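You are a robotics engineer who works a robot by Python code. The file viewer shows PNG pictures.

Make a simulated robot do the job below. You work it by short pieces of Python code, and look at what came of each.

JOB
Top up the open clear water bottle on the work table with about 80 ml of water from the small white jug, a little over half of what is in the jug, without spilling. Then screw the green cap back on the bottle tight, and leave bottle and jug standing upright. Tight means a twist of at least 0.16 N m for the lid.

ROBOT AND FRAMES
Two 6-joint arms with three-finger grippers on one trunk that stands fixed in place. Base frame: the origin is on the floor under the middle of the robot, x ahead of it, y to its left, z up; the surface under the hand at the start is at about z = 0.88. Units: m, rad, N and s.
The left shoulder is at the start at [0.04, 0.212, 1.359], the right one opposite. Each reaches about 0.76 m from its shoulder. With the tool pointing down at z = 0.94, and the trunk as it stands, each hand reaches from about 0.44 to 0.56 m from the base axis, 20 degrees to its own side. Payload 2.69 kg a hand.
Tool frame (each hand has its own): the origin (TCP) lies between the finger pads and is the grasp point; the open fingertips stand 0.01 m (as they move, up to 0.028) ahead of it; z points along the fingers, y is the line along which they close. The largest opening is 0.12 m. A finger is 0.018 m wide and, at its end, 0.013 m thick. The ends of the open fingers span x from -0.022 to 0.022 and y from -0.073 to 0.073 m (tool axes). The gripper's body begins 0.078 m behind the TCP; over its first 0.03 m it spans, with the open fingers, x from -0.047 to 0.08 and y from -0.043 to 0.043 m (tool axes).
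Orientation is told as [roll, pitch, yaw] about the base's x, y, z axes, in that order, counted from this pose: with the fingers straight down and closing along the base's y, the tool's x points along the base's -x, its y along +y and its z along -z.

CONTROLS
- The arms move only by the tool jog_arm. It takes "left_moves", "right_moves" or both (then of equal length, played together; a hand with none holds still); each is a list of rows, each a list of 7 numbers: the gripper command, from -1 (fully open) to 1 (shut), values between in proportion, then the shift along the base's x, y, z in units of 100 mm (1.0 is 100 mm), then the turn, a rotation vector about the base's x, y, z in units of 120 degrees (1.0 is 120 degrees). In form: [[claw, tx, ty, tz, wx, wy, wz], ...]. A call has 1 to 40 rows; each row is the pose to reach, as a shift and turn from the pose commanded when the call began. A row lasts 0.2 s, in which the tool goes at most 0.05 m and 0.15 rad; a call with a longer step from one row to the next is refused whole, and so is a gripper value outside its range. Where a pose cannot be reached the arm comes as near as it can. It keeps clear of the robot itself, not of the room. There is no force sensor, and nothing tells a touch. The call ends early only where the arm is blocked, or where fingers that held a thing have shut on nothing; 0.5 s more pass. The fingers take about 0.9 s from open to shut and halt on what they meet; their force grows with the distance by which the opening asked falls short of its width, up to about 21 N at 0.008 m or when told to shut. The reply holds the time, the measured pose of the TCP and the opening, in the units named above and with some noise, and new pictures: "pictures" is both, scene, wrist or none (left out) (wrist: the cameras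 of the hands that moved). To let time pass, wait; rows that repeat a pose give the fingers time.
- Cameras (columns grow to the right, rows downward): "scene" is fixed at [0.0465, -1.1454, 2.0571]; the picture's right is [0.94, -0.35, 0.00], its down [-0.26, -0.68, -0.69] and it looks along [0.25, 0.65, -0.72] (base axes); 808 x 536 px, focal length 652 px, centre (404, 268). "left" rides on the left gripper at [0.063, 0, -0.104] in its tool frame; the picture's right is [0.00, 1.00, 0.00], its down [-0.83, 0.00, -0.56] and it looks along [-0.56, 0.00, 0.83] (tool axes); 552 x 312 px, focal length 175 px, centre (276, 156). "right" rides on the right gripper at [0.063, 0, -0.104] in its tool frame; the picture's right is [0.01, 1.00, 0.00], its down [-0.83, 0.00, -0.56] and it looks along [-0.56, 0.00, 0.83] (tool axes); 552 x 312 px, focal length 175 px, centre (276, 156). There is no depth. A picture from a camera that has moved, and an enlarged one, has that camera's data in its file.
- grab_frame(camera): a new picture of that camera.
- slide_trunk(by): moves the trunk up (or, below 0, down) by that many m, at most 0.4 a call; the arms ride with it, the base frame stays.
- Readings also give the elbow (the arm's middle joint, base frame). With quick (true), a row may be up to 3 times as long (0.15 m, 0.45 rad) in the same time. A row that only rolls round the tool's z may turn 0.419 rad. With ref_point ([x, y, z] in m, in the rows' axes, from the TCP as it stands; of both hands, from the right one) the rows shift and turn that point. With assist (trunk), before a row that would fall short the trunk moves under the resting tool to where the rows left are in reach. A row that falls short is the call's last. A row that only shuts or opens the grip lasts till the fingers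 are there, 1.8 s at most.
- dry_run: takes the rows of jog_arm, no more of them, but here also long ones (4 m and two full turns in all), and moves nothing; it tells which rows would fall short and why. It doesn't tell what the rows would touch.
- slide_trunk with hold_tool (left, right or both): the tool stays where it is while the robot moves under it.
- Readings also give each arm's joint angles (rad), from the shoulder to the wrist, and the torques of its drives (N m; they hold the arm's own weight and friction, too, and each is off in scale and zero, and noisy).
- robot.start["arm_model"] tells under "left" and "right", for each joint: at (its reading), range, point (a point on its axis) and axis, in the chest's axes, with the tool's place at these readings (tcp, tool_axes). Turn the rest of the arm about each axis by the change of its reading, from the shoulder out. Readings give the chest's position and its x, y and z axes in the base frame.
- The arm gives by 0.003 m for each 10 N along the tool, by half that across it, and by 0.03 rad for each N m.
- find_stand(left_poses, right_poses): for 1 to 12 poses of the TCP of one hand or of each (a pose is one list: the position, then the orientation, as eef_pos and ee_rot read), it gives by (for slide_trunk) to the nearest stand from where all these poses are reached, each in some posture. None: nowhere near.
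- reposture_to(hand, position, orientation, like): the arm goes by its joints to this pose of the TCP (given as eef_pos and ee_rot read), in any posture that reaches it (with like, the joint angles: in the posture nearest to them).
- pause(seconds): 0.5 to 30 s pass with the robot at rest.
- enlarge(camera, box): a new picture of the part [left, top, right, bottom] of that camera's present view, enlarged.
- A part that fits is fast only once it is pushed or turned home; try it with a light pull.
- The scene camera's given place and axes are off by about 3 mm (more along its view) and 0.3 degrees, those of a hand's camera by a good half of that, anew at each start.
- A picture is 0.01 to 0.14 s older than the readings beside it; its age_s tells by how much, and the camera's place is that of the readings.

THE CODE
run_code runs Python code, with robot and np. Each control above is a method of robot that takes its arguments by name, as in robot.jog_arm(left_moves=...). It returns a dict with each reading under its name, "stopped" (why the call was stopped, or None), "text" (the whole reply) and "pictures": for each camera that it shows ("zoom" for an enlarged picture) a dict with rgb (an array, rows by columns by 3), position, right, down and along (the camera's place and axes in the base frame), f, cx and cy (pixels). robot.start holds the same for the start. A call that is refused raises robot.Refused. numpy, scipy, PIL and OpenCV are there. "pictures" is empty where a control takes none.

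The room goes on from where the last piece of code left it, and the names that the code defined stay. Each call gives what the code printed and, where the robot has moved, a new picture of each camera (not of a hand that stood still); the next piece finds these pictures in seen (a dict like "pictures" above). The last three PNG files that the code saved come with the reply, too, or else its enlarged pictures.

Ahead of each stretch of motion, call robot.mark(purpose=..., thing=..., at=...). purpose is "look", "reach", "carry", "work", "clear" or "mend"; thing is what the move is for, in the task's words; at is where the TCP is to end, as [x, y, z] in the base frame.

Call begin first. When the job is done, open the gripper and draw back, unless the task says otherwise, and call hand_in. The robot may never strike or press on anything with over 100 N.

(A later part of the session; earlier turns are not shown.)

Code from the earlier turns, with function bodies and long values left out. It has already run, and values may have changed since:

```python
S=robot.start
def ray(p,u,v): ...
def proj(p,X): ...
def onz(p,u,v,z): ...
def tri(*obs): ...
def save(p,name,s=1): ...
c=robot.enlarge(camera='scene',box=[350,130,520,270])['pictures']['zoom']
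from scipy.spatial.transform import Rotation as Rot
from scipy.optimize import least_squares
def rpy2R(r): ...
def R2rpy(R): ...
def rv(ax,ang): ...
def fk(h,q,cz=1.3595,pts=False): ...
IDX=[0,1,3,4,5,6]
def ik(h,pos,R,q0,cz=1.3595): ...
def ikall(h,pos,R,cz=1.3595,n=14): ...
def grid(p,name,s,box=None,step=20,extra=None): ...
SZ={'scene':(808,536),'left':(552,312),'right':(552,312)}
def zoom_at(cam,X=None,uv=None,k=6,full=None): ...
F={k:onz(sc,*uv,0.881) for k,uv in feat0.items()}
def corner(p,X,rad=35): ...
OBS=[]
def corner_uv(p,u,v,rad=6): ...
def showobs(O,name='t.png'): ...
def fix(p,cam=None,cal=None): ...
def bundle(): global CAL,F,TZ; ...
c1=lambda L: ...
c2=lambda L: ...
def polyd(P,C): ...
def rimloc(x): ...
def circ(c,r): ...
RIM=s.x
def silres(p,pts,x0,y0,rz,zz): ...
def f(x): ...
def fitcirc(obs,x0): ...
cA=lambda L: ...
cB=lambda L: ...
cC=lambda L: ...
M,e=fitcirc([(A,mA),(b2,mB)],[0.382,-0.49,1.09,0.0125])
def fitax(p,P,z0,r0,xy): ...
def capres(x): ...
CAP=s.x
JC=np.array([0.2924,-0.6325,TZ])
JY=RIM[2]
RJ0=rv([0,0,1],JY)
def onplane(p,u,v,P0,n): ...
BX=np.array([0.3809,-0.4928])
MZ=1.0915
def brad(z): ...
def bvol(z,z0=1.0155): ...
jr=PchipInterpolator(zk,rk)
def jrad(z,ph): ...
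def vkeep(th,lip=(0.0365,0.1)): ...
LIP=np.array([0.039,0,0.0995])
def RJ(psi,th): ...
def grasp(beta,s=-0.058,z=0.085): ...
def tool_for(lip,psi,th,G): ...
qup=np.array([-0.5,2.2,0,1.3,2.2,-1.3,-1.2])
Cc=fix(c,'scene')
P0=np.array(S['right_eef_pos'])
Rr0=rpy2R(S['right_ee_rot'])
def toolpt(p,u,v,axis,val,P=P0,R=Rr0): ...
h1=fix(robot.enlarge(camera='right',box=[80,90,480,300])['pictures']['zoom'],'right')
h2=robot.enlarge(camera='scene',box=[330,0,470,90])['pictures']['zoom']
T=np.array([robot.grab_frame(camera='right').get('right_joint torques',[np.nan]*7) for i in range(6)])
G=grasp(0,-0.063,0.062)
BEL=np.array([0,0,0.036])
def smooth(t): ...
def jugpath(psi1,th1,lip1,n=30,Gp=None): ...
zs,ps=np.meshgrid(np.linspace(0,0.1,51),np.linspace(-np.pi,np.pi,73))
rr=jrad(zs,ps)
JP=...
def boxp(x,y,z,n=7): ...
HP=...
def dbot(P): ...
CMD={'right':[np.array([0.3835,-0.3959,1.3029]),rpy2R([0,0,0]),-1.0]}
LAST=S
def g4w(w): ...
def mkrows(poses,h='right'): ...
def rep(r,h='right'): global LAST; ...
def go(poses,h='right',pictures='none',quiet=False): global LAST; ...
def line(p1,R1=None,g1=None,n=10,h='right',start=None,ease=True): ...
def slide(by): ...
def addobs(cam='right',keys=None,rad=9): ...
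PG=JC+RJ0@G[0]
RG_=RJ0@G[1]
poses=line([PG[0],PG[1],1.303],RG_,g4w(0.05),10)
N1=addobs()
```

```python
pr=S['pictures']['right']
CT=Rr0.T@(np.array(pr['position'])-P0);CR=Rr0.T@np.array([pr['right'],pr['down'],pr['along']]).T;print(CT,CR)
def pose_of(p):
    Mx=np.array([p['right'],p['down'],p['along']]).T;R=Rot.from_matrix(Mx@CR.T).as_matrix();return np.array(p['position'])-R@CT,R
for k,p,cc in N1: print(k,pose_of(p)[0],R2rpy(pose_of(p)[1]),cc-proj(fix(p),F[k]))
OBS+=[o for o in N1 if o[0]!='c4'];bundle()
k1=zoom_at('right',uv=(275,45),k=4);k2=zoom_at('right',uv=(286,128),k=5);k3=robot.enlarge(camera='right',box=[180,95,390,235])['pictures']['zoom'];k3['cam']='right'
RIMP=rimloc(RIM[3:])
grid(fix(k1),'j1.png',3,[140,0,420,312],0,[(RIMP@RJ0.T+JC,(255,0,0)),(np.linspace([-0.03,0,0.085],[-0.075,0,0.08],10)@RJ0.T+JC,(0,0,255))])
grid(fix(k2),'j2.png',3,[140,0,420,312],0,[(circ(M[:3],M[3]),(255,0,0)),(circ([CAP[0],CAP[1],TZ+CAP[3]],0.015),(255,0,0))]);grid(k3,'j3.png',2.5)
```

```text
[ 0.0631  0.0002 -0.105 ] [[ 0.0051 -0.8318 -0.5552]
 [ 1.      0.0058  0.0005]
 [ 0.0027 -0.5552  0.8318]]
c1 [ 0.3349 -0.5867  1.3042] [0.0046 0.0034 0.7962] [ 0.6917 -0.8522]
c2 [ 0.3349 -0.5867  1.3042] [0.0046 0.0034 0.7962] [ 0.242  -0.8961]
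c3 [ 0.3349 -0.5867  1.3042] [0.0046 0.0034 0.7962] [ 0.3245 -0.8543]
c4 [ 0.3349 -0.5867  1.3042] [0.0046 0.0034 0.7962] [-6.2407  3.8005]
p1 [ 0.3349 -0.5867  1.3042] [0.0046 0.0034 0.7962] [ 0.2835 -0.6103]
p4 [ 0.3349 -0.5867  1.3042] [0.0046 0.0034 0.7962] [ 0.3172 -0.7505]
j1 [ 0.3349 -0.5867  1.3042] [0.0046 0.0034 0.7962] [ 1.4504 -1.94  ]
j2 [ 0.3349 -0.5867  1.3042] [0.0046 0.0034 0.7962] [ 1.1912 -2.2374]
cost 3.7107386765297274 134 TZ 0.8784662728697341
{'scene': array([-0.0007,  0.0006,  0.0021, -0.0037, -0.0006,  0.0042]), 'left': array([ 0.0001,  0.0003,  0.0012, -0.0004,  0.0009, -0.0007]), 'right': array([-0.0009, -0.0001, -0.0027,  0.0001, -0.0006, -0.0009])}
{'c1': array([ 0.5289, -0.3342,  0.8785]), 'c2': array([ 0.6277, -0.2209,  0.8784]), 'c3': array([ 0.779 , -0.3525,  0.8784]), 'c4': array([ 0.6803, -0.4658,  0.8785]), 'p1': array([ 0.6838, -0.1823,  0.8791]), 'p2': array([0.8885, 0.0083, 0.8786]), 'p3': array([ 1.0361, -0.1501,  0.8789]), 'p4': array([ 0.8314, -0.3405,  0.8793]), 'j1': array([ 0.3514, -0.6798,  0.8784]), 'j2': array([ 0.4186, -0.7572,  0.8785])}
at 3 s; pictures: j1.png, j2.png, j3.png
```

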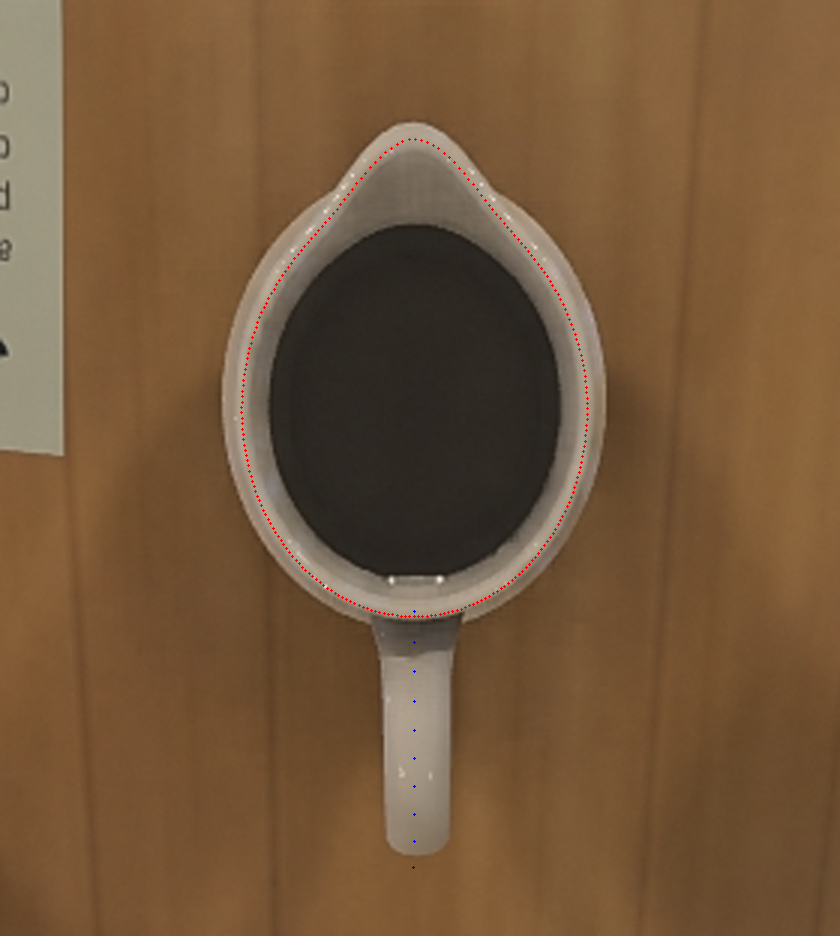

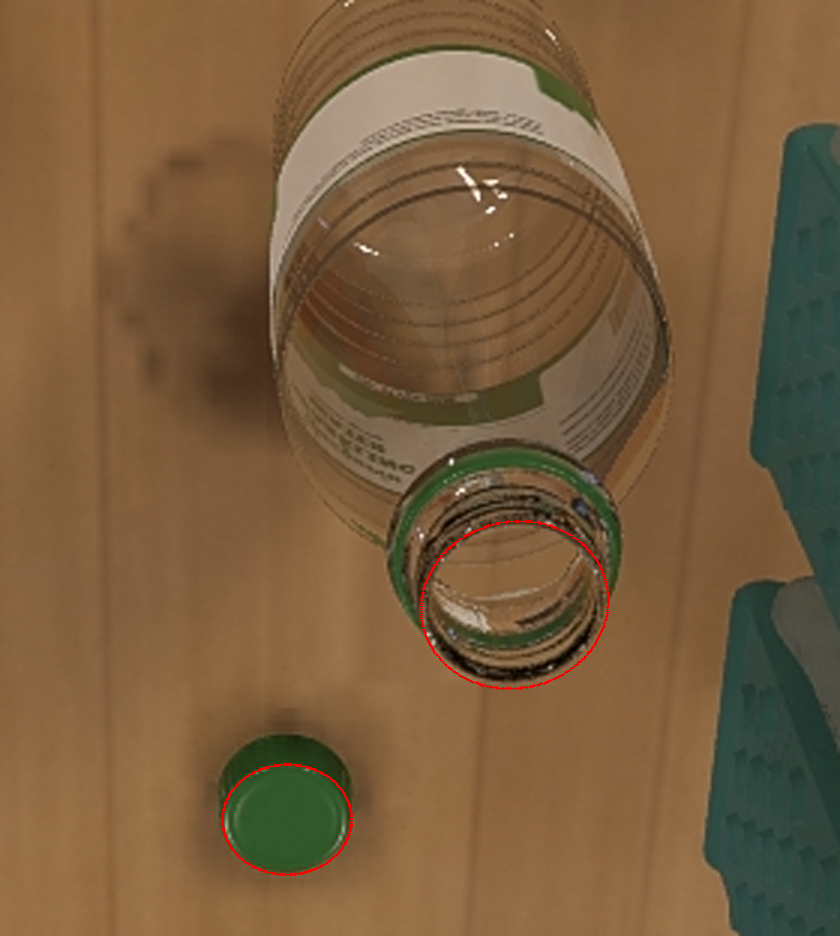

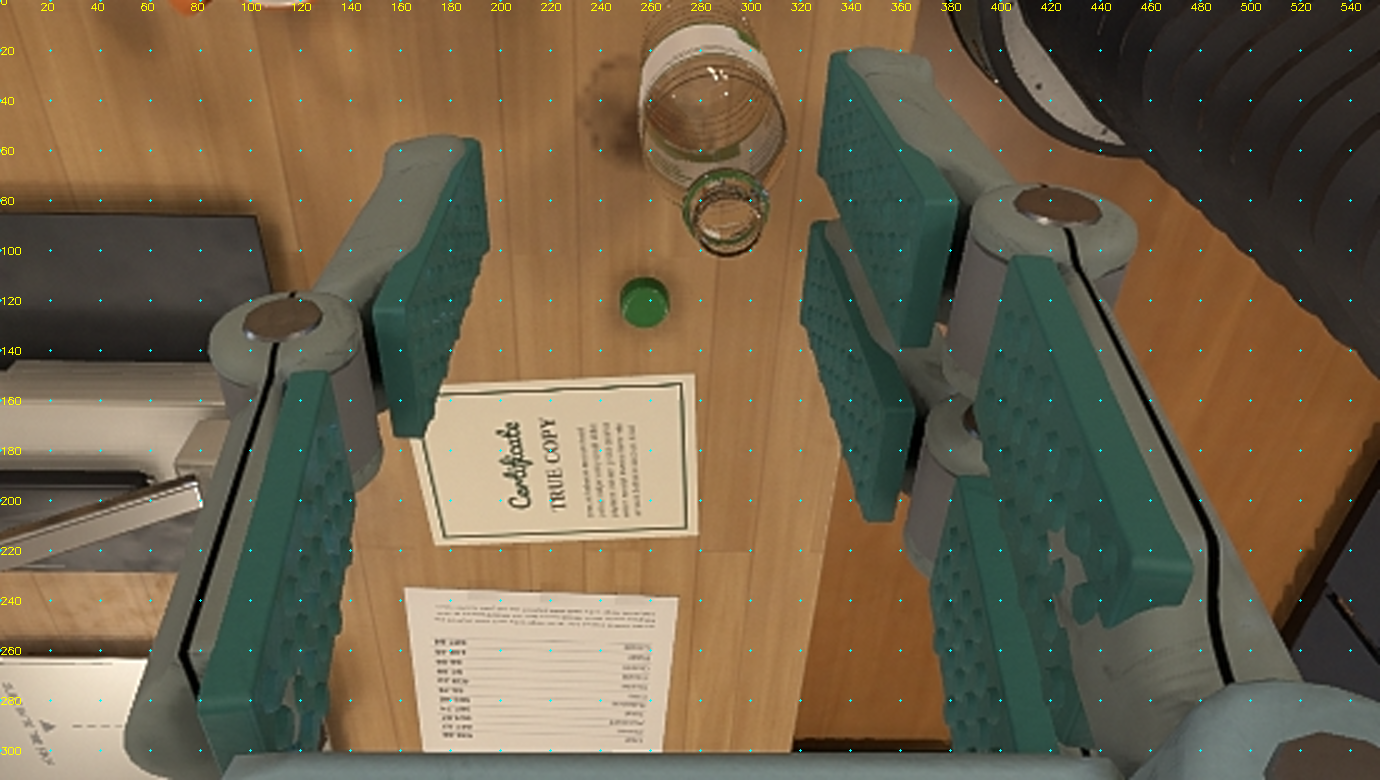

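```python
K3=fix(k3);Pk,Rk=pose_of(k3)
for n,uv,y in (('S tip+x',(480,143),-0.024),('S tip-x',(489,247),-0.024),('S base+x',(397,315),-0.024),('S base-x',(424,437),-0.024),('D tip+x',(831,55),0.024),('D tip in',(818,175),0.024),('D2 tip in',(811,224),0.024),('D2 tip -x',(801,316),0.024),('D2 base',(866,520),0.024)):
    print(n,toolpt(K3,uv[0]/2.5,uv[1]/2.5,1,y,Pk,Rk))
r=slide(-0.26)
N2=addobs();showobs(N2)
for k,p,cc in N2: print(k,pose_of(p)[0],R2rpy(pose_of(p)[1]),cc-proj(fix(p),F[k]))
k4=robot.enlarge(camera='right',box=[170,0,380,120])['pictures']['zoom'];k4['cam']='right'
grid(fix(k4),'j1.png',2.5,None,20,[(RIMP@RJ0.T+JC,(255,0,0)),(np.linspace([-0.03,0,0.085],[-0.075,0,0.08],10)@RJ0.T+JC,(0,0,255))])
```

```text
S tip+x [ 0.0097 -0.024   0.0262]
S tip-x [-0.0071 -0.024   0.0258]
S base+x [ 0.0144 -0.024  -0.0279]
S base-x [-0.0031 -0.024  -0.025 ]
D tip+x [0.025  0.024  0.0194]
D tip in [0.0083 0.024  0.0188]
D2 tip in [0.0002 0.024  0.0198]
D2 tip -x [-0.0153  0.024   0.0194]
D2 base [-0.0103  0.024  -0.0298]
stop None t 6.4 pos [0.3353, -0.5864, 1.0461] rot [0.003, 0.004, 0.799] w 0.0483 cz 1.1003
  cmd [ 0.3364 -0.5874  1.043 ] [0.     0.     0.7983] q [-0.443, 2.208, 0.0, 0.89, 2.327, -1.58, -1.328] tau [8.28, 10.36, -0.32, -2.99, -0.07, -0.05, -0.02]
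c1 [ 0.3354 -0.5842  1.0454] [0.0057 0.0029 0.796 ] [ 3.6444 -6.553 ]
c4 [ 0.3354 -0.5842  1.0454] [0.0057 0.0029 0.796 ] [13.8852 -3.568 ]
j1 [ 0.3354 -0.5842  1.0454] [0.0057 0.0029 0.796 ] [ 1.194  11.7367]
j2 [ 0.3354 -0.5842  1.0454] [0.0057 0.0029 0.796 ] [ 8.0939 -3.2017]
at 6 s; pictures: scene, right, left, t.png, j1.png
```

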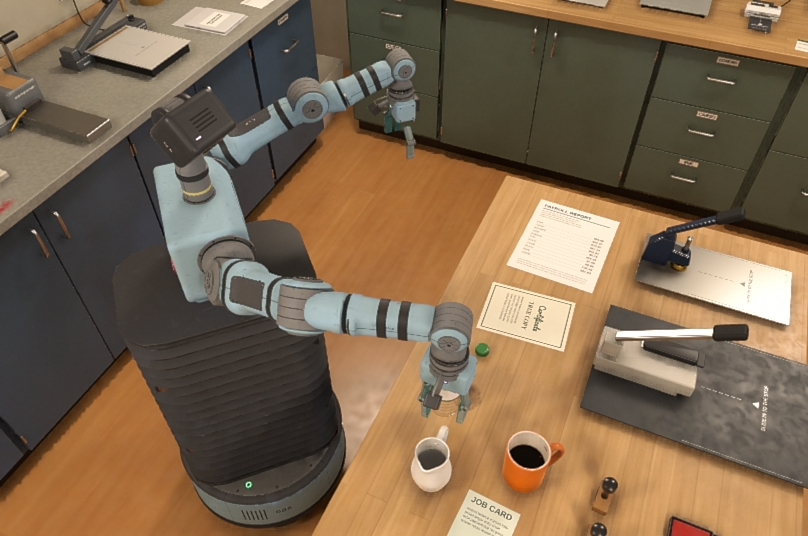

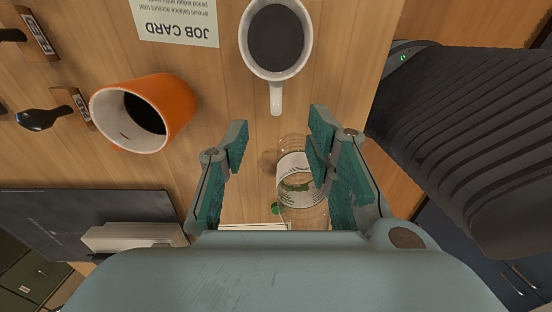

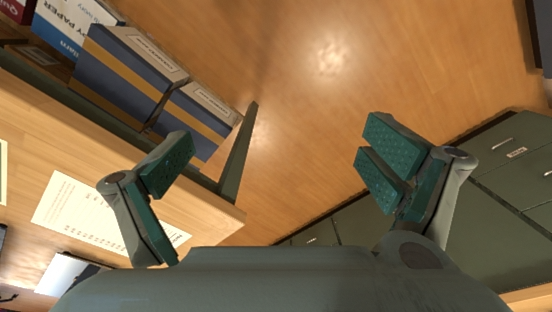

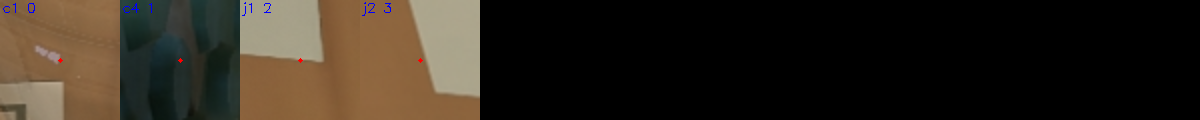

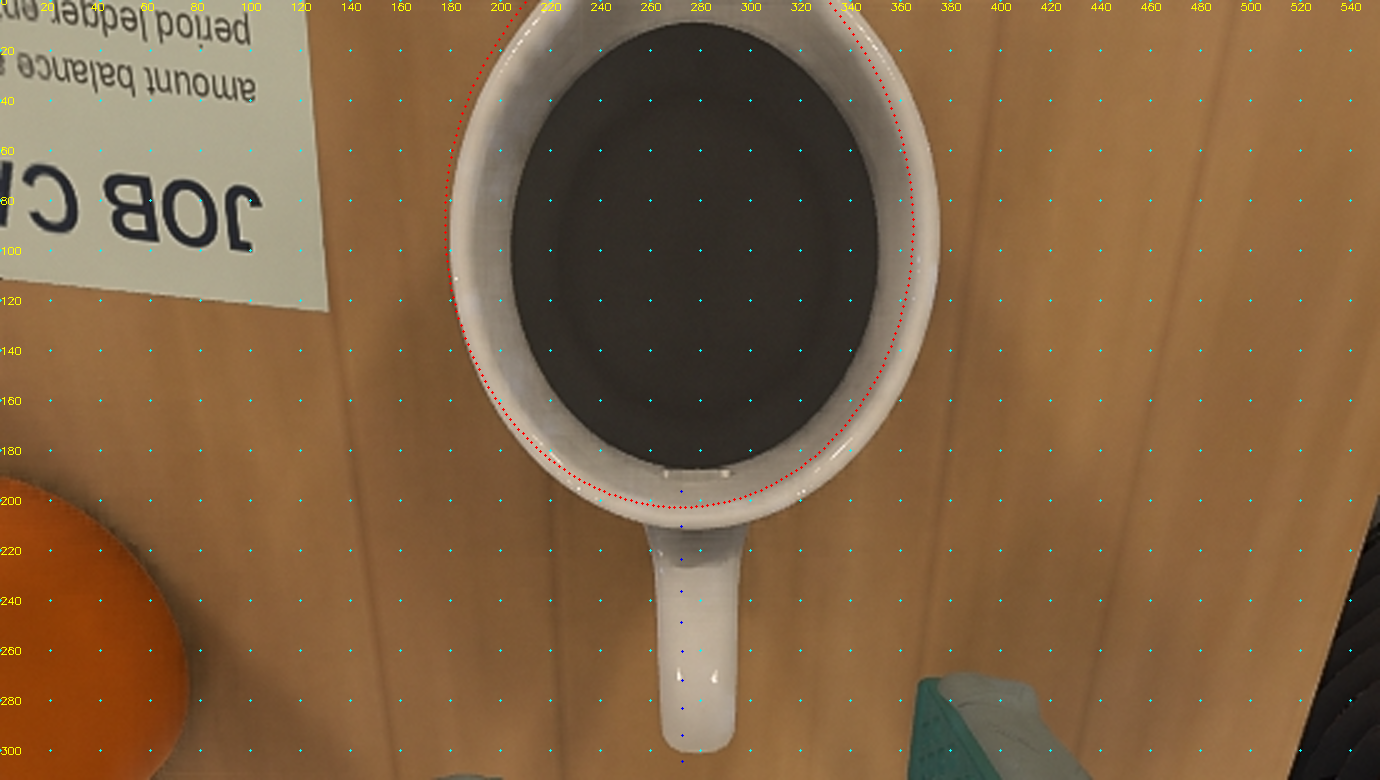

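```python
CMD['right'][0]=CMD['right'][0]+[-0.0013,0.0013,0.0017]
def toolcam(p):
    q=dict(p);q.update(position=CT,right=CR[:,0],down=CR[:,1],along=CR[:,2],cam='right');q=fix(q);q['position']=q['position']-[0,0.0007,0];return q
xo=RIM[3:].copy();xo[0]+=0.0014;RIMO=rimloc(xo)
pts=np.array([(450,240),(455,160),(475,85),(515,15),(870,15),(910,85),(932,165),(939,245),(930,330),(900,410),(850,475),(780,517),(695,529),(620,517),(545,475),(490,405),(460,325)])/2.5
Rn=rpy2R([0.004,0.0035,0.798]);K4=toolcam(k4)
s=least_squares(lambda x:polyd(pts,proj(K4,(RIMO@RJ0.T+x)@Rn)),JC-CMD['right'][0],x_scale=0.001)
print('jug rel tcp',s.x,np.std(s.fun),'-> abs',s.x+CMD['right'][0],JC)
for uv in ((697,600),(698,700),(698,751)):
    o,d=ray(K4,uv[0]/2.5,uv[1]/2.5);o=Rn@o;d=Rn@d;X=o+d*(s.x[2]+0.083-o[2])/d[2];print(RJ0.T@(X-s.x))
```

```text
jug rel tcp [-0.0428 -0.0467 -0.1632] 1.233312244721508 -> abs [ 0.2923 -0.6328  0.8815] [ 0.2924 -0.6325  0.8788]
[-0.0443 -0.0006  0.083 ]
[-0.0604 -0.0008  0.083 ]
[-0.0693 -0.0009  0.083 ]
at 6 s; pictures: none, as the robot has not moved
```

```python
JC=np.array([0.2923,-0.6329,0.8800])
G=grasp(0,-0.062,0.066);G[0][1]=-0.0008
PG=JC+RJ0@G[0]
robot.mark(purpose='reach',thing='small white jug',at=PG.tolist())
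poses=line(PG,RG_,g4w(0.028),7)+[(PG,RG_,1.0)]
r=go(poses)
k5=robot.enlarge(camera='right',box=[136,0,416,160])['pictures']['zoom'];k5['cam']='right';grid(k5,'j1.png',2.5)
k6=zoom_at('scene',uv=(440,430),k=4);grid(fix(k6),'j2.png',1.5,None,0,[(RIMP@RJ0.T+JC-[0,0,0.0015],(255,0,0))])
```

```text
stop None t 8.9 pos [0.3348, -0.588, 0.9457] rot [0.001, -0.001, 0.798] w 0.0128 cz 1.1003
  cmd [ 0.335  -0.5879  0.946 ] [0.     0.     0.7983] q [-0.485, 2.054, 0.0, 1.117, 2.204, -1.33, -1.21] tau [8.22, 11.49, -0.45, -2.99, -0.07, -0.04, -0.04]
at 9 s; pictures: scene, right, j1.png, j2.png
```

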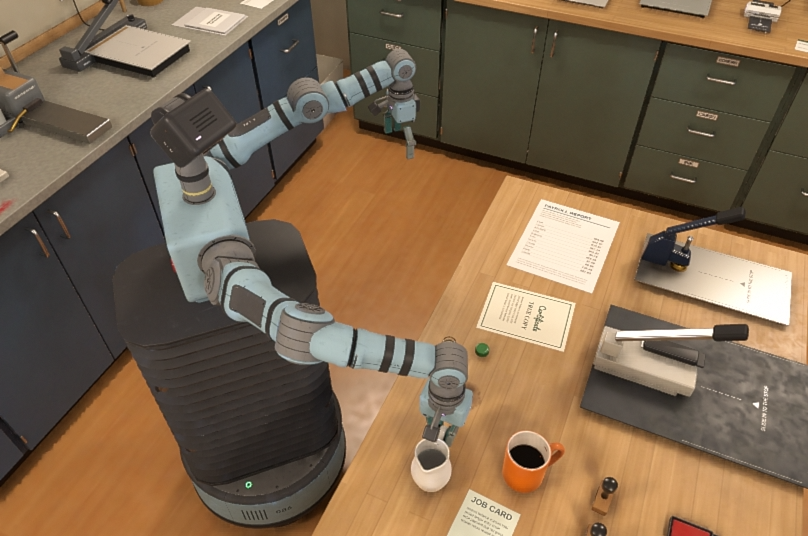

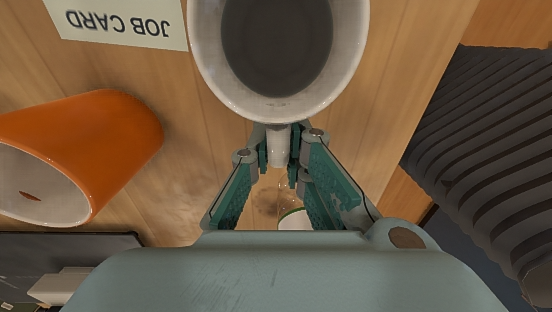

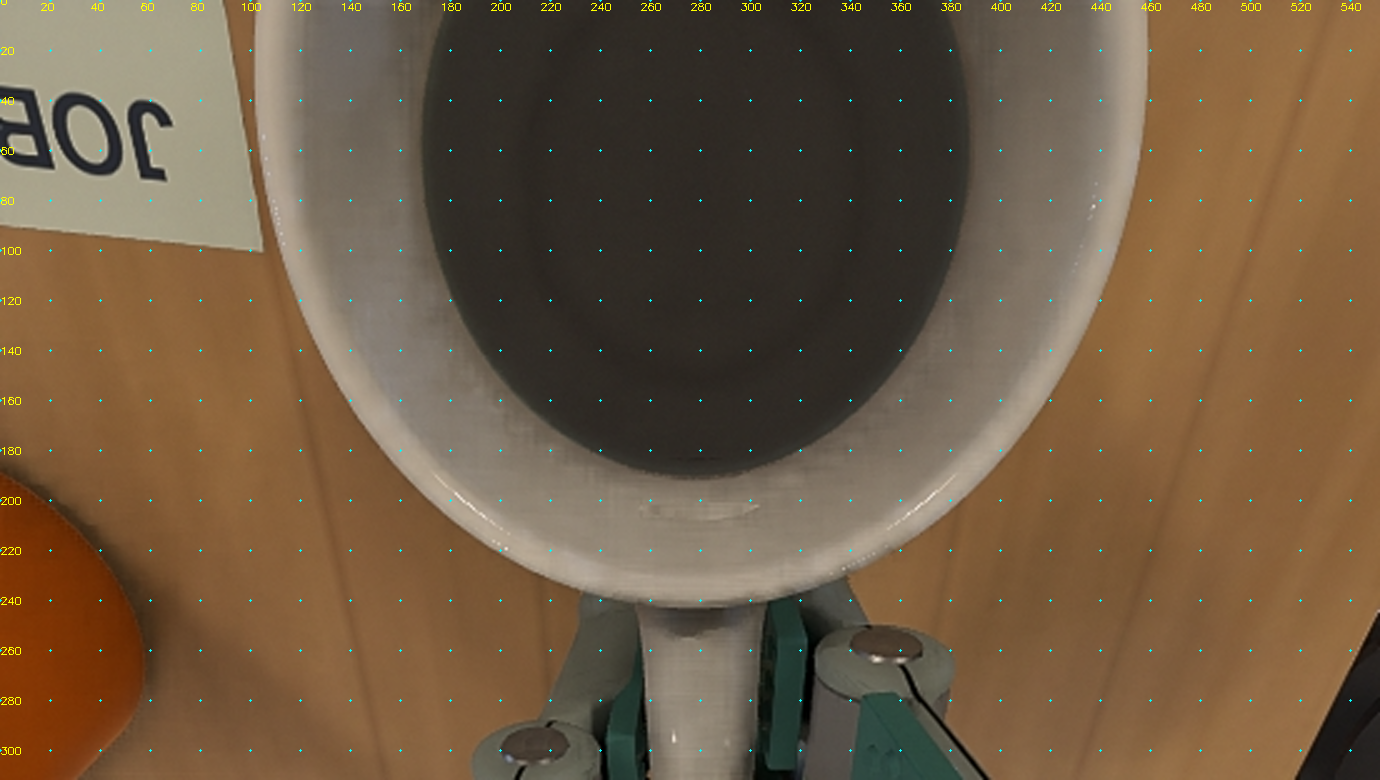

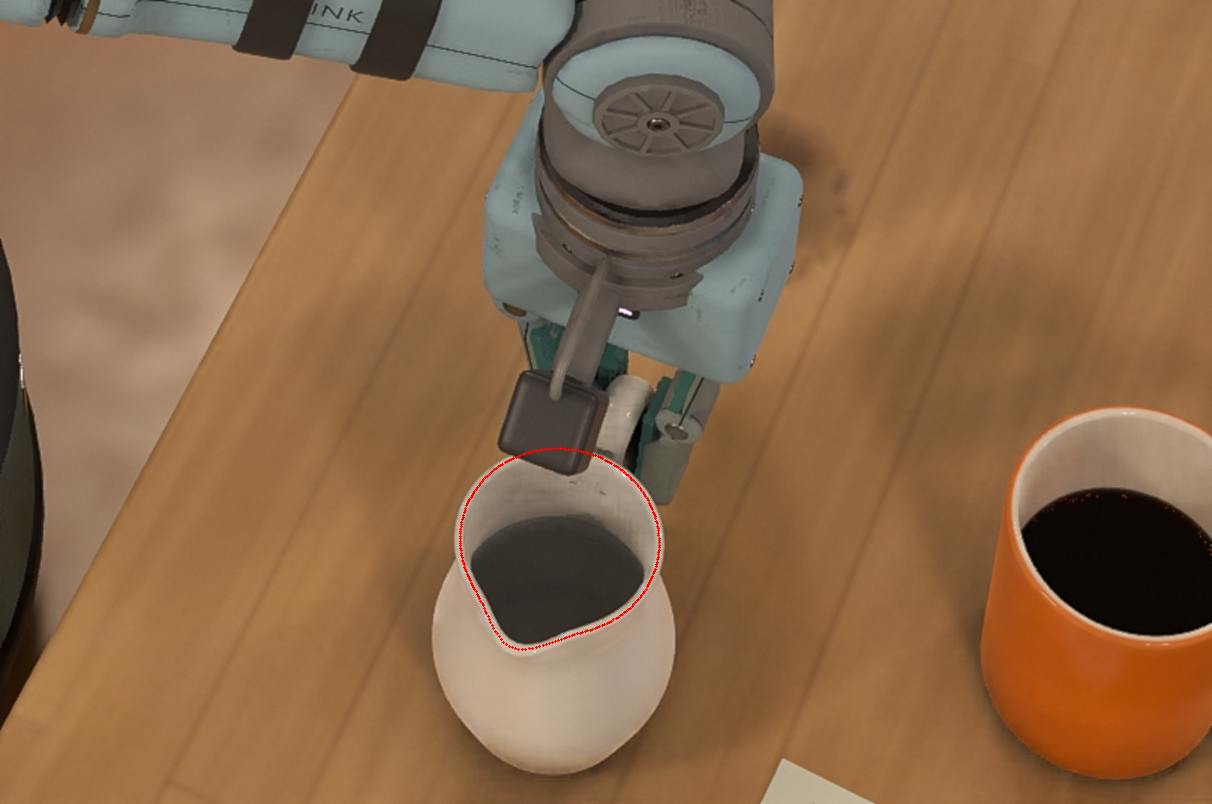

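```python
BX=np.array([0.3807,-0.4934])
PSI=-210;sd=np.array([np.cos(np.radians(PSI)),np.sin(np.radians(PSI)),0]);nd=np.cross([0,0,1],sd)
L1=np.array([*BX,MZ+0.018])-0.007*sd
path=jugpath(PSI,40,L1,24)
poses=[(p,R,1.0) for p,R,o,Rj in path]
print([round(float((JP@Rj.T+o)[:,2].min()-0.88),3) for p,R,o,Rj in path]);print([round(float(dbot(JP@Rj.T+o)),3) for p,R,o,Rj in path])
print(robot.dry_run(right_moves=mkrows(poses))['text'])
robot.mark(purpose='carry',thing='small white jug',at=poses[-1][0].tolist())
r=go(poses[:5])
k7=robot.enlarge(camera='right',box=[136,0,416,160])['pictures']['zoom'];k7['cam']='right';grid(k7,'j1.png',2.5)
```

```text
[0.002, 0.006, 0.014, 0.023, 0.034, 0.045, 0.057, 0.07, 0.082, 0.093, 0.104, 0.115, 0.124, 0.132, 0.139, 0.145, 0.15, 0.154, 0.156, 0.158, 0.16, 0.161, 0.161, 0.161]
[0.055, 0.055, 0.055, 0.055, 0.054, 0.054, 0.053, 0.056, 0.058, 0.064, 0.057, 0.05, 0.047, 0.043, 0.041, 0.037, 0.03, 0.024, 0.019, 0.016, 0.015, 0.015, 0.015, 0.015]
every row is in reach
stop None t 10.5 pos [0.3392, -0.5884, 0.9844] rot [0.0, -0.041, 0.786] w 0.0128 cz 1.1003
  cmd [ 0.3387 -0.5895  0.9831] [ 0.     -0.0373  0.7821] q [-0.459, 2.1, 0.0, 1.012, 2.283, -1.421, -1.269] tau [8.42, 11.44, -0.57, -2.86, 0.06, -0.12, -0.05]
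at 11 s; pictures: scene, right, j1.png
```

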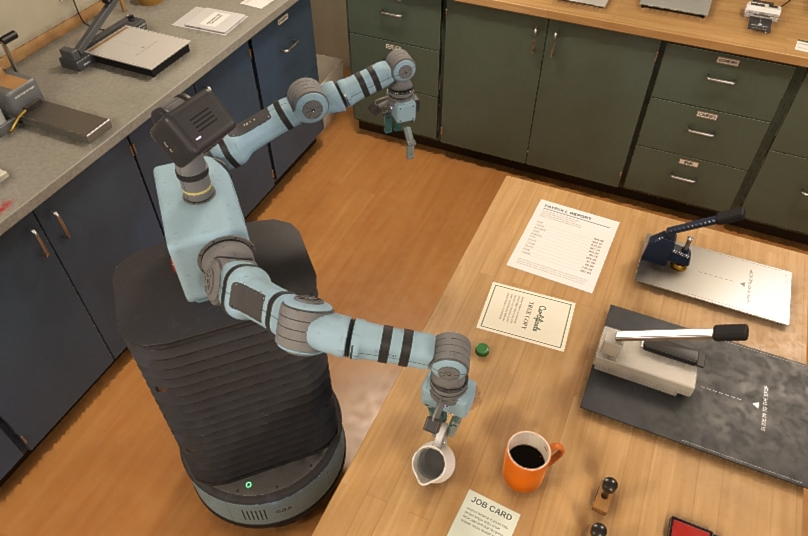

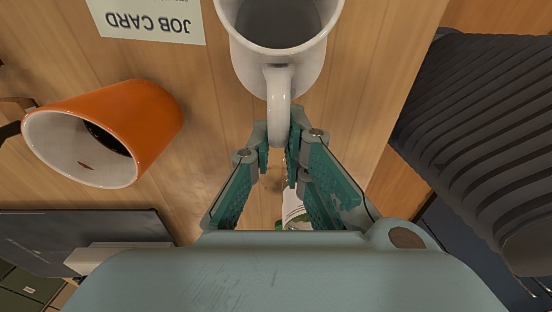

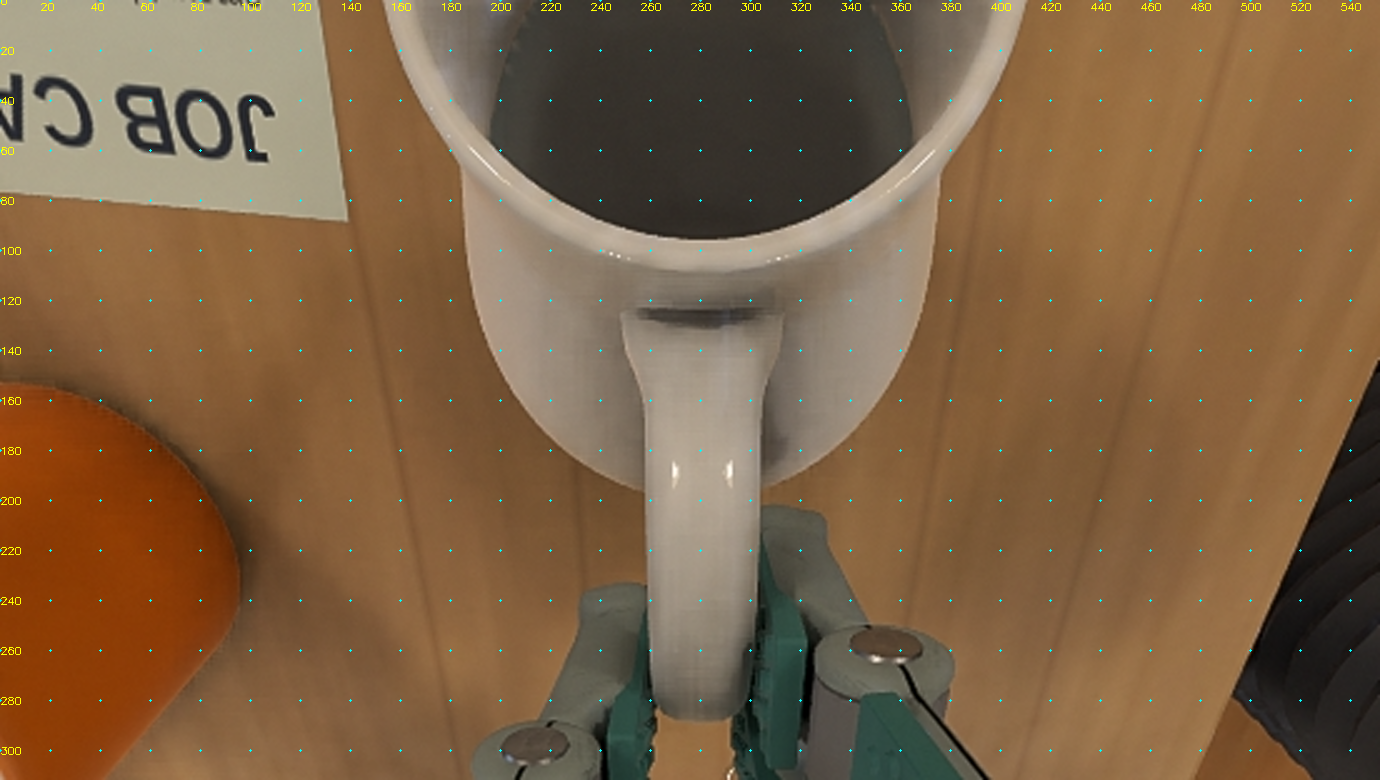

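```python
k8=zoom_at('scene',uv=(436,450),k=6);grid(fix(k8),'j1.png',2,[220,0,600,536],20)
k9=robot.enlarge(camera='right',box=[216,60,346,180])['pictures']['zoom'];k9['cam']='right';grid(k9,'j2.png',3.5,[130,0,420,312])
```

```text
at 11 s; pictures: j1.png, j2.png
```

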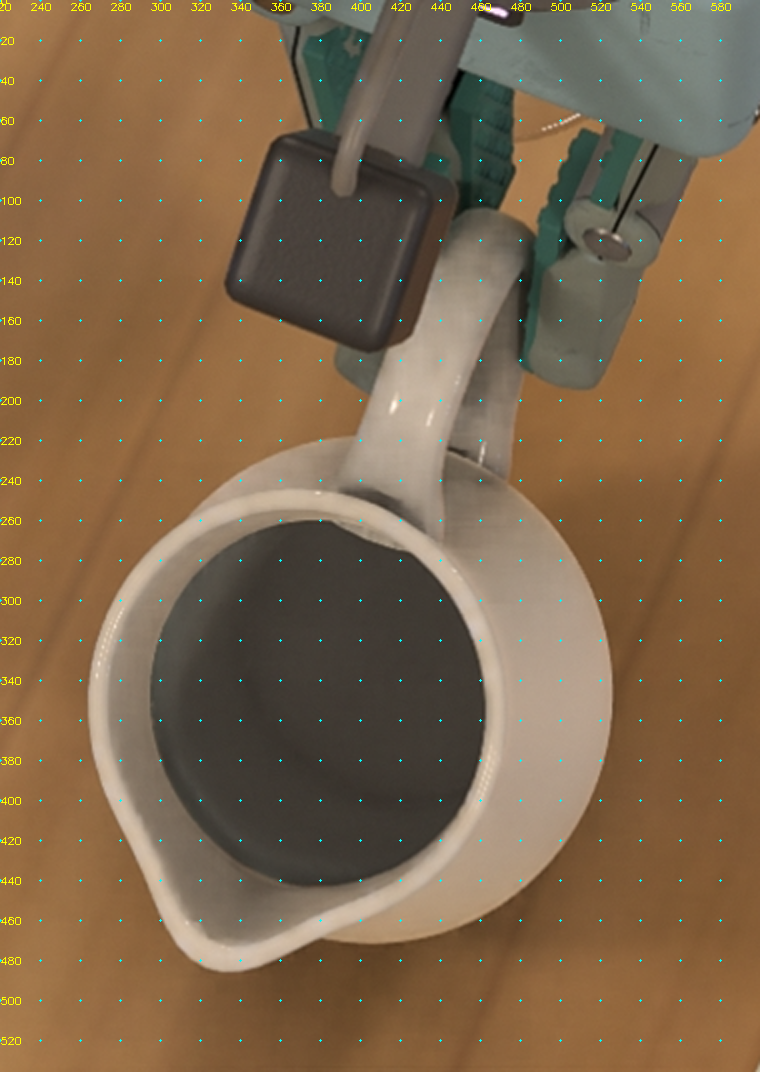

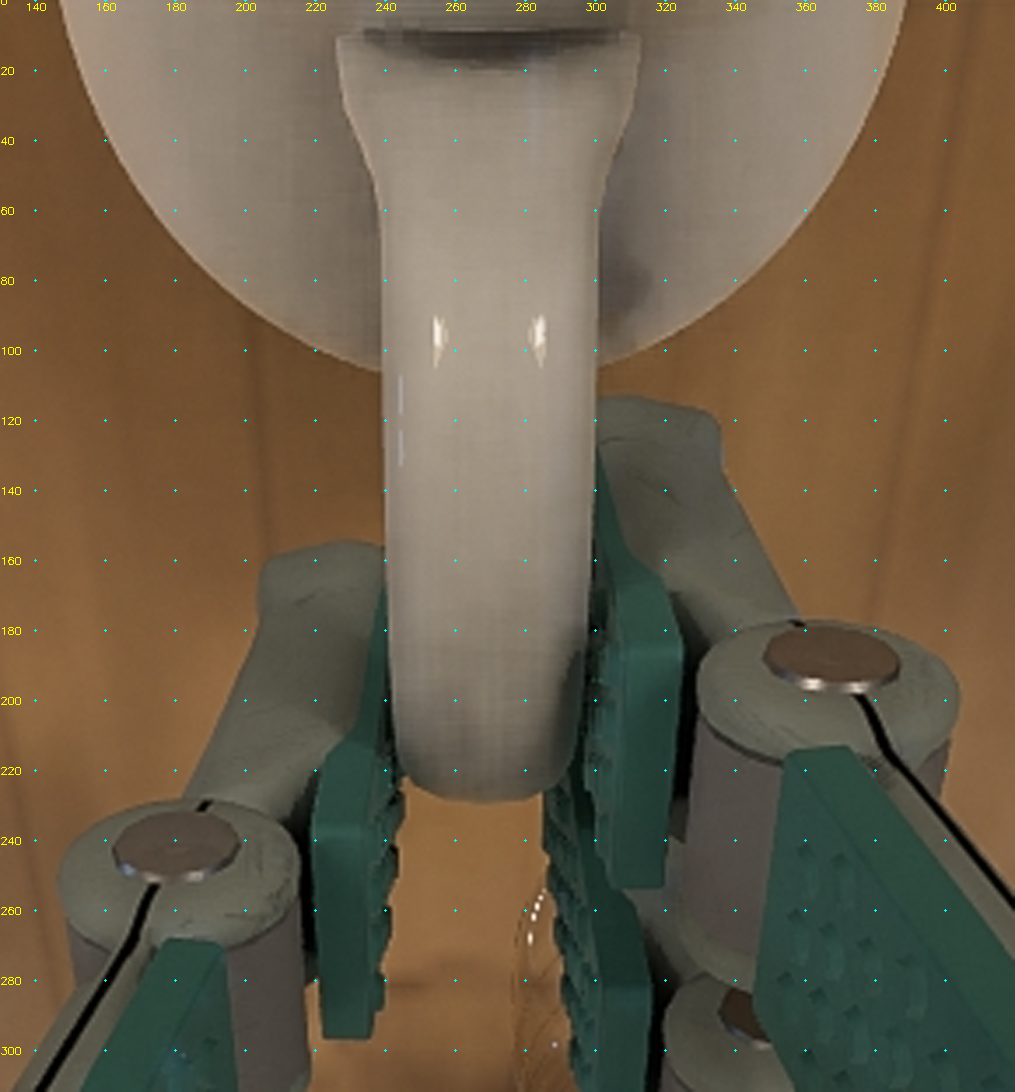

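```python
K8=fix(k8);K7=toolcam(k7);K5=toolcam(k5)
p8=np.array([(98,700),(110,630),(150,565),(220,518),(310,499),(390,520),(450,570),(485,640),(496,710),(485,785),(445,850),(390,895),(320,930),(265,955),(230,960),(200,950),(178,925),(150,865),(115,790)])/2+[220,0]
s8=np.array([(230,478),(290,446),(345,437),(520,490),(575,555),(605,630),(613,690),(600,770),(560,850),(490,915),(400,943),(340,941)])/2+[220,0]
p7=np.array([(402,10),(425,75),(470,148),(530,207),(610,246),(700,256),(790,245),(870,207),(935,145),(980,72),(1006,10)])/2.5
s7=np.array([(463,200),(472,290),(505,375),(565,448),(635,487),(775,483),(840,443),(895,375),(928,295),(939,200)])/2.5
def injug(p,o,R):
    q=dict(p);q.update(position=R.T@(np.array(p['position'])-o)+[0,0,TZ],right=R.T@p['right'],down=R.T@p['down'],along=R.T@p['along']);return q
zj=np.linspace(0,0.09,181)
Pc,Rc=np.array([0.339,-0.589,0.9837]),rpy2R([0,-0.041,0.786])
def f(x):
    R=Rot.from_rotvec(x[3:]).as_matrix()@RJ(-135,28);o=x[:3]
    ot,Rt=Rc.T@(o-Pc),Rc.T@R
    return np.r_[polyd(p8,proj(K8,RIMP@R.T+o))*0.3,1000*silres(injug(K8,o,R),s8,0,0,jr(zj),zj),0.25*polyd(p7,proj(K7,RIMP@Rt.T+ot)),500*silres(injug(K7,ot,Rt),s7,0,0,jr(zj),zj)]
s=least_squares(f,[0.3,-0.62,0.893,0,0,0],x_scale=[.001]*3+[.02]*3);print(s.fun.round(1))
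Rj=Rot.from_rotvec(s.x[3:]).as_matrix()@RJ(-135,28);oj=s.x[:3]
print(oj,Rot.from_matrix(Rj).as_euler('ZYX',degrees=True),'lowest',(JP@Rj.T+oj)[:,2].min())
ot,Rt=Rc.T@(oj-Pc),Rc.T@Rj
o0,Rt0=-G[1].T@G[0],G[1].T
Dm=Rt@Rt0.T;tv=ot-Dm@o0
piv=np.linalg.solve((np.eye(3)-Dm)[np.ix_([0,2],[0,2])],tv[[0,2]]);print('pivot tool x,z',piv,'in jug',G[0]+G[1]@[piv[0],0,piv[1]])
# handle outline
for p,uvs,off in ((K8,np.array([(445,540),(442,480),(455,410),(480,330),(510,270),(530,245),(522,380),(513,440),(508,480)])/2+[220,0],0.0057),):
    for uv in uvs: print(Rj.T@(onplane(p,*uv,oj+Rj[:,1]*(off-0.0008),Rj[:,1])-oj))
```

```text
[ 0.4  0.4 -0.  -0.8 -0.2  0.3  0.4 -0.2 -0.3 -0.1 -0.4 -0.3  0.2  0.2
 -0.2 -0.2  0.2  0.2  0.3  0.1  0.5  0.3  0.3  0.1 -0.1 -0.1 -0.2  0.1
  0.8  0.3 -0.1 -0.  -0.   0.1  0.4  0.3 -0.1  0.1  0.1 -0.2 -0.4 -0.1
  0.   0.1  0.3 -0.  -0.2 -0.2 -0.   0.2  0.1 -0. ]
[ 0.3156 -0.6124  0.8917] [-134.246    31.4539    0.034 ] lowest 0.8778691533965566
pivot tool x,z [0.0021 0.0298] in jug [-0.0599 -0.0008  0.0362]
[-0.0255  0.0049  0.0423]
[-0.0355  0.0049  0.0662]
[-0.0465  0.0049  0.0768]
[-0.059   0.0049  0.0787]
[-0.0684  0.0049  0.0689]
[-0.0725  0.0049  0.057 ]
[-0.0508  0.0049  0.0174]
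[-0.0409  0.0049  0.0051]
[-0.0342  0.0049 -0.0043]
at 11 s; pictures: none, as the robot has not moved
```

```python
JC2=np.array([0.289,-0.636,0.879]);PSI2=-112
def neckgrasp(alpha,p,roll=3,zc=0.085,back=0.0):
    Rg=rv([0,0,1],np.radians(alpha))@rv([1,0,0],np.radians(-roll))@rv([0,1,0],-np.radians(90-p))@np.diag([1.,-1,-1])
    return np.array([0,0,zc])-back*Rg[:,2],Rg
print(neckgrasp(0,40)[1])
qn=np.array(LAST['right_joint angles'])
for cz in (1.22,1.26,1.29,1.32):
    p,R=tool_for(JC2+RJ(PSI2,0)@LIP,PSI2,0,G);q0,e=ik('right',p,R,qn,cz);print('cz',cz,'handle',q0[IDX].round(2),round(e,4))
    for al,pp in ((15,40),(22,40),(22,47)):
        G2=neckgrasp(al,pp)
        p,R=tool_for(JC2+RJ(PSI2,0)@LIP,PSI2,0,G2);q,e=ik('right',p,R,q0,cz)
        print('  ',al,pp,q[IDX].round(2),round(e,4),'clear',round(dbot(HP@R.T+p),3))
        if (al,pp)==(22,40):
          for psi in (-160,-185,-210):
            o=[]
            for th in (40,72):
                p,R=tool_for([*BX,1.105],psi,th,G2);q1,e=ik('right',p,R,qup,cz);o.append((np.round(q1[IDX],2).tolist(),round(float(e),3)))
            print('        ',psi,o)
```

```text
[[ 0.6428  0.      0.766 ]
 [ 0.0401 -0.9986 -0.0336]
 [ 0.765   0.0523 -0.6419]]
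cz 1.22 handle [-0.65  1.89  1.29  2.06 -1.03 -1.5 ] 0.0
   15 40 [-0.86  2.05  1.7   1.04 -1.22 -0.73] 0.0 clear 0.0
   22 40 [-0.74  1.9   1.78  0.85 -1.29 -0.84] 0.0 clear 0.014
         -160 [([-0.61, 2.56, 1.35, 2.31, -1.18, -0.67], 0.0), ([0.01, 1.98, 1.78, 1.76, -1.07, -0.34], 0.0)]
         -185 [([-0.75, 2.57, 1.08, 2.43, -1.35, -0.42], 0.004), ([-0.15, 2.18, 1.79, 1.72, -1.01, 0.21], 0.0)]
         -210 [([-0.95, 2.57, 0.71, 2.57, -1.58, -0.2], 0.0), ([-0.31, 2.36, 1.71, 1.8, -1.05, 0.63], 0.0)]
   22 47 [-0.58  1.79  1.74  0.92 -1.29 -1.05] 0.0 clear 0.02
cz 1.26 handle [-0.89  1.96  1.24  2.26 -0.85 -1.59] 0.0
   15 40 [-1.08  2.16  1.62  1.06 -1.07 -0.59] 0.0 clear 0.0
   22 40 [-1.01  2.05  1.71  0.88 -1.1  -0.63] 0.0 clear 0.014
         -160 [([-0.68, 2.54, 1.4, 2.26, -1.07, -0.6], 0.0), ([-0.0, 1.86, 1.83, 1.6, -1.08, -0.27], 0.0)]
         -185 [([-0.83, 2.56, 1.12, 2.43, -1.25, -0.38], 0.0), ([-0.21, 2.11, 1.84, 1.58, -0.97, 0.31], 0.0)]
         -210 [([-0.98, 2.55, 0.81, 2.57, -1.46, -0.15], 0.0), ([-0.38, 2.31, 1.76, 1.68, -0.99, 0.74], 0.0)]
   22 47 [-0.88  1.96  1.67  0.97 -1.06 -0.83] 0.0 clear 0.02
cz 1.29 handle [-1.08  2.03  1.19  2.46 -0.74 -1.71] 0.0
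   15 40 [-1.15  2.16  1.6   1.03 -0.99 -0.53] 0.0105 clear 0.0
   22 40 [-1.15  2.12  1.65  0.87 -1.   -0.51] 0.0038 clear 0.014
         -160 [([-0.74, 2.53, 1.43, 2.24, -1.0, -0.56], 0.0), ([-0.02, 1.76, 1.85, 1.49, -1.08, -0.24], 0.0)]
         -185 [([-0.88, 2.55, 1.15, 2.42, -1.18, -0.35], 0.0), ([-0.27, 2.07, 1.87, 1.48, -0.93, 0.38], 0.0)]
         -210 [([-1.03, 2.54, 0.85, 2.58, -1.38, -0.13], 0.0), ([-0.45, 2.29, 1.78, 1.6, -0.94, 0.82], 0.0)]
   22 47 [-1.08  2.07  1.61  0.98 -0.92 -0.69] 0.0 clear 0.02
cz 1.32 handle [-1.15  2.03  1.22  2.49 -0.62 -1.71] 0.0101
   15 40 [-1.15  2.11  1.62  0.96 -0.93 -0.51] 0.0308 clear 0.0
   22 40 [-1.15  2.07  1.66  0.81 -0.94 -0.51] 0.0244 clear 0.014
         -160 [([-0.81, 2.52, 1.44, 2.22, -0.92, -0.53], 0.0), ([-0.07, 1.69, 1.86, 1.4, -1.06, -0.21], 0.0)]
         -185 [([-0.95, 2.55, 1.16, 2.42, -1.1, -0.33], 0.0), ([-0.36, 2.04, 1.88, 1.39, -0.88, 0.46], 0.0)]
         -210 [([-1.09, 2.53, 0.87, 2.59, -1.31, -0.12], 0.0), ([-0.54, 2.28, 1.8, 1.53, -0.88, 0.91], 0.0)]
   22 47 [-1.15  2.07  1.59  0.94 -0.83 -0.62] 0.0125 clear 0.02
at 11 s; pictures: none, as the robot has not moved
```

```python
E_=np.array([0.0265,0,0]);Pv=np.array([-0.0599,-0.0008,0.0362]);Tv=np.array([0.0021,0,0.0298])
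e0=oj+Rj@E_;e1=JC2+RJ(PSI2,0)@E_
def mendpose(t):
    th=31.45*(1-t);psi=-134.3+(PSI2+134.3)*t;e=e0+(e1-e0)*t**1.7
    R=RJ(psi,th);o=e-R@E_;Rt=RJ(psi,2.1*(1-t)+2.5*np.sin(np.pi*t))@G[1]
    return o+R@Pv-Rt@Tv,Rt
d0=CMD['right'][0]-mendpose(0)[0];print(d0)
poses=[(mendpose(t)[0]+d0*(1-t),mendpose(t)[1],1.0) for t in smooth(np.arange(1,12)/11)]
print([round(float(dbot(HP@R.T+p)),3) for p,R,_ in poses]);print(np.array([p for p,_,_ in poses]))
print(robot.dry_run(right_moves=mkrows(poses))['text'])
robot.mark(purpose='mend',thing='small white jug',at=poses[-1][0].tolist())
r=go(poses)
k5=robot.enlarge(camera='right',box=[136,0,416,160])['pictures']['zoom'];k5['cam']='right';grid(k5,'j1.png',2.5)
k6=zoom_at('scene',uv=(436,440),k=5);grid(fix(k6),'j2.png',1.5,None,0,[(RIMP@RJ(PSI2,0).T+JC2,(255,0,0))])
```

```text
[ 0.0005 -0.0015 -0.0006]
[0.037, 0.035, 0.034, 0.033, 0.032, 0.031, 0.03, 0.029, 0.028, 0.028, 0.028]
[[ 0.3389 -0.5886  0.9824]
 [ 0.3392 -0.5862  0.9804]
 [ 0.3389 -0.5832  0.9774]
 [ 0.3376 -0.5803  0.9734]
 [ 0.335  -0.578   0.9686]
 [ 0.3312 -0.5765  0.9634]
 [ 0.3264 -0.5759  0.9581]
 [ 0.3212 -0.5762  0.9531]
 [ 0.3164 -0.577   0.9489]
 [ 0.3128 -0.5778  0.9461]
 [ 0.3115 -0.5782  0.945 ]]
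every row is in reach
stop None t 13.9 pos [0.3122, -0.5792, 0.9457] rot [-0.005, 0.005, 1.187] w 0.0128 cz 1.1004
  cmd [ 0.3115 -0.5782  0.945 ] [0.     0.     1.1868] q [-0.216, 1.894, 0.0, 1.293, 1.936, -1.445, -1.452] tau [6.24, 10.93, -0.4, -1.34, 0.04, -0.57, -0.04]
at 14 s; pictures: scene, right, j1.png, j2.png
```

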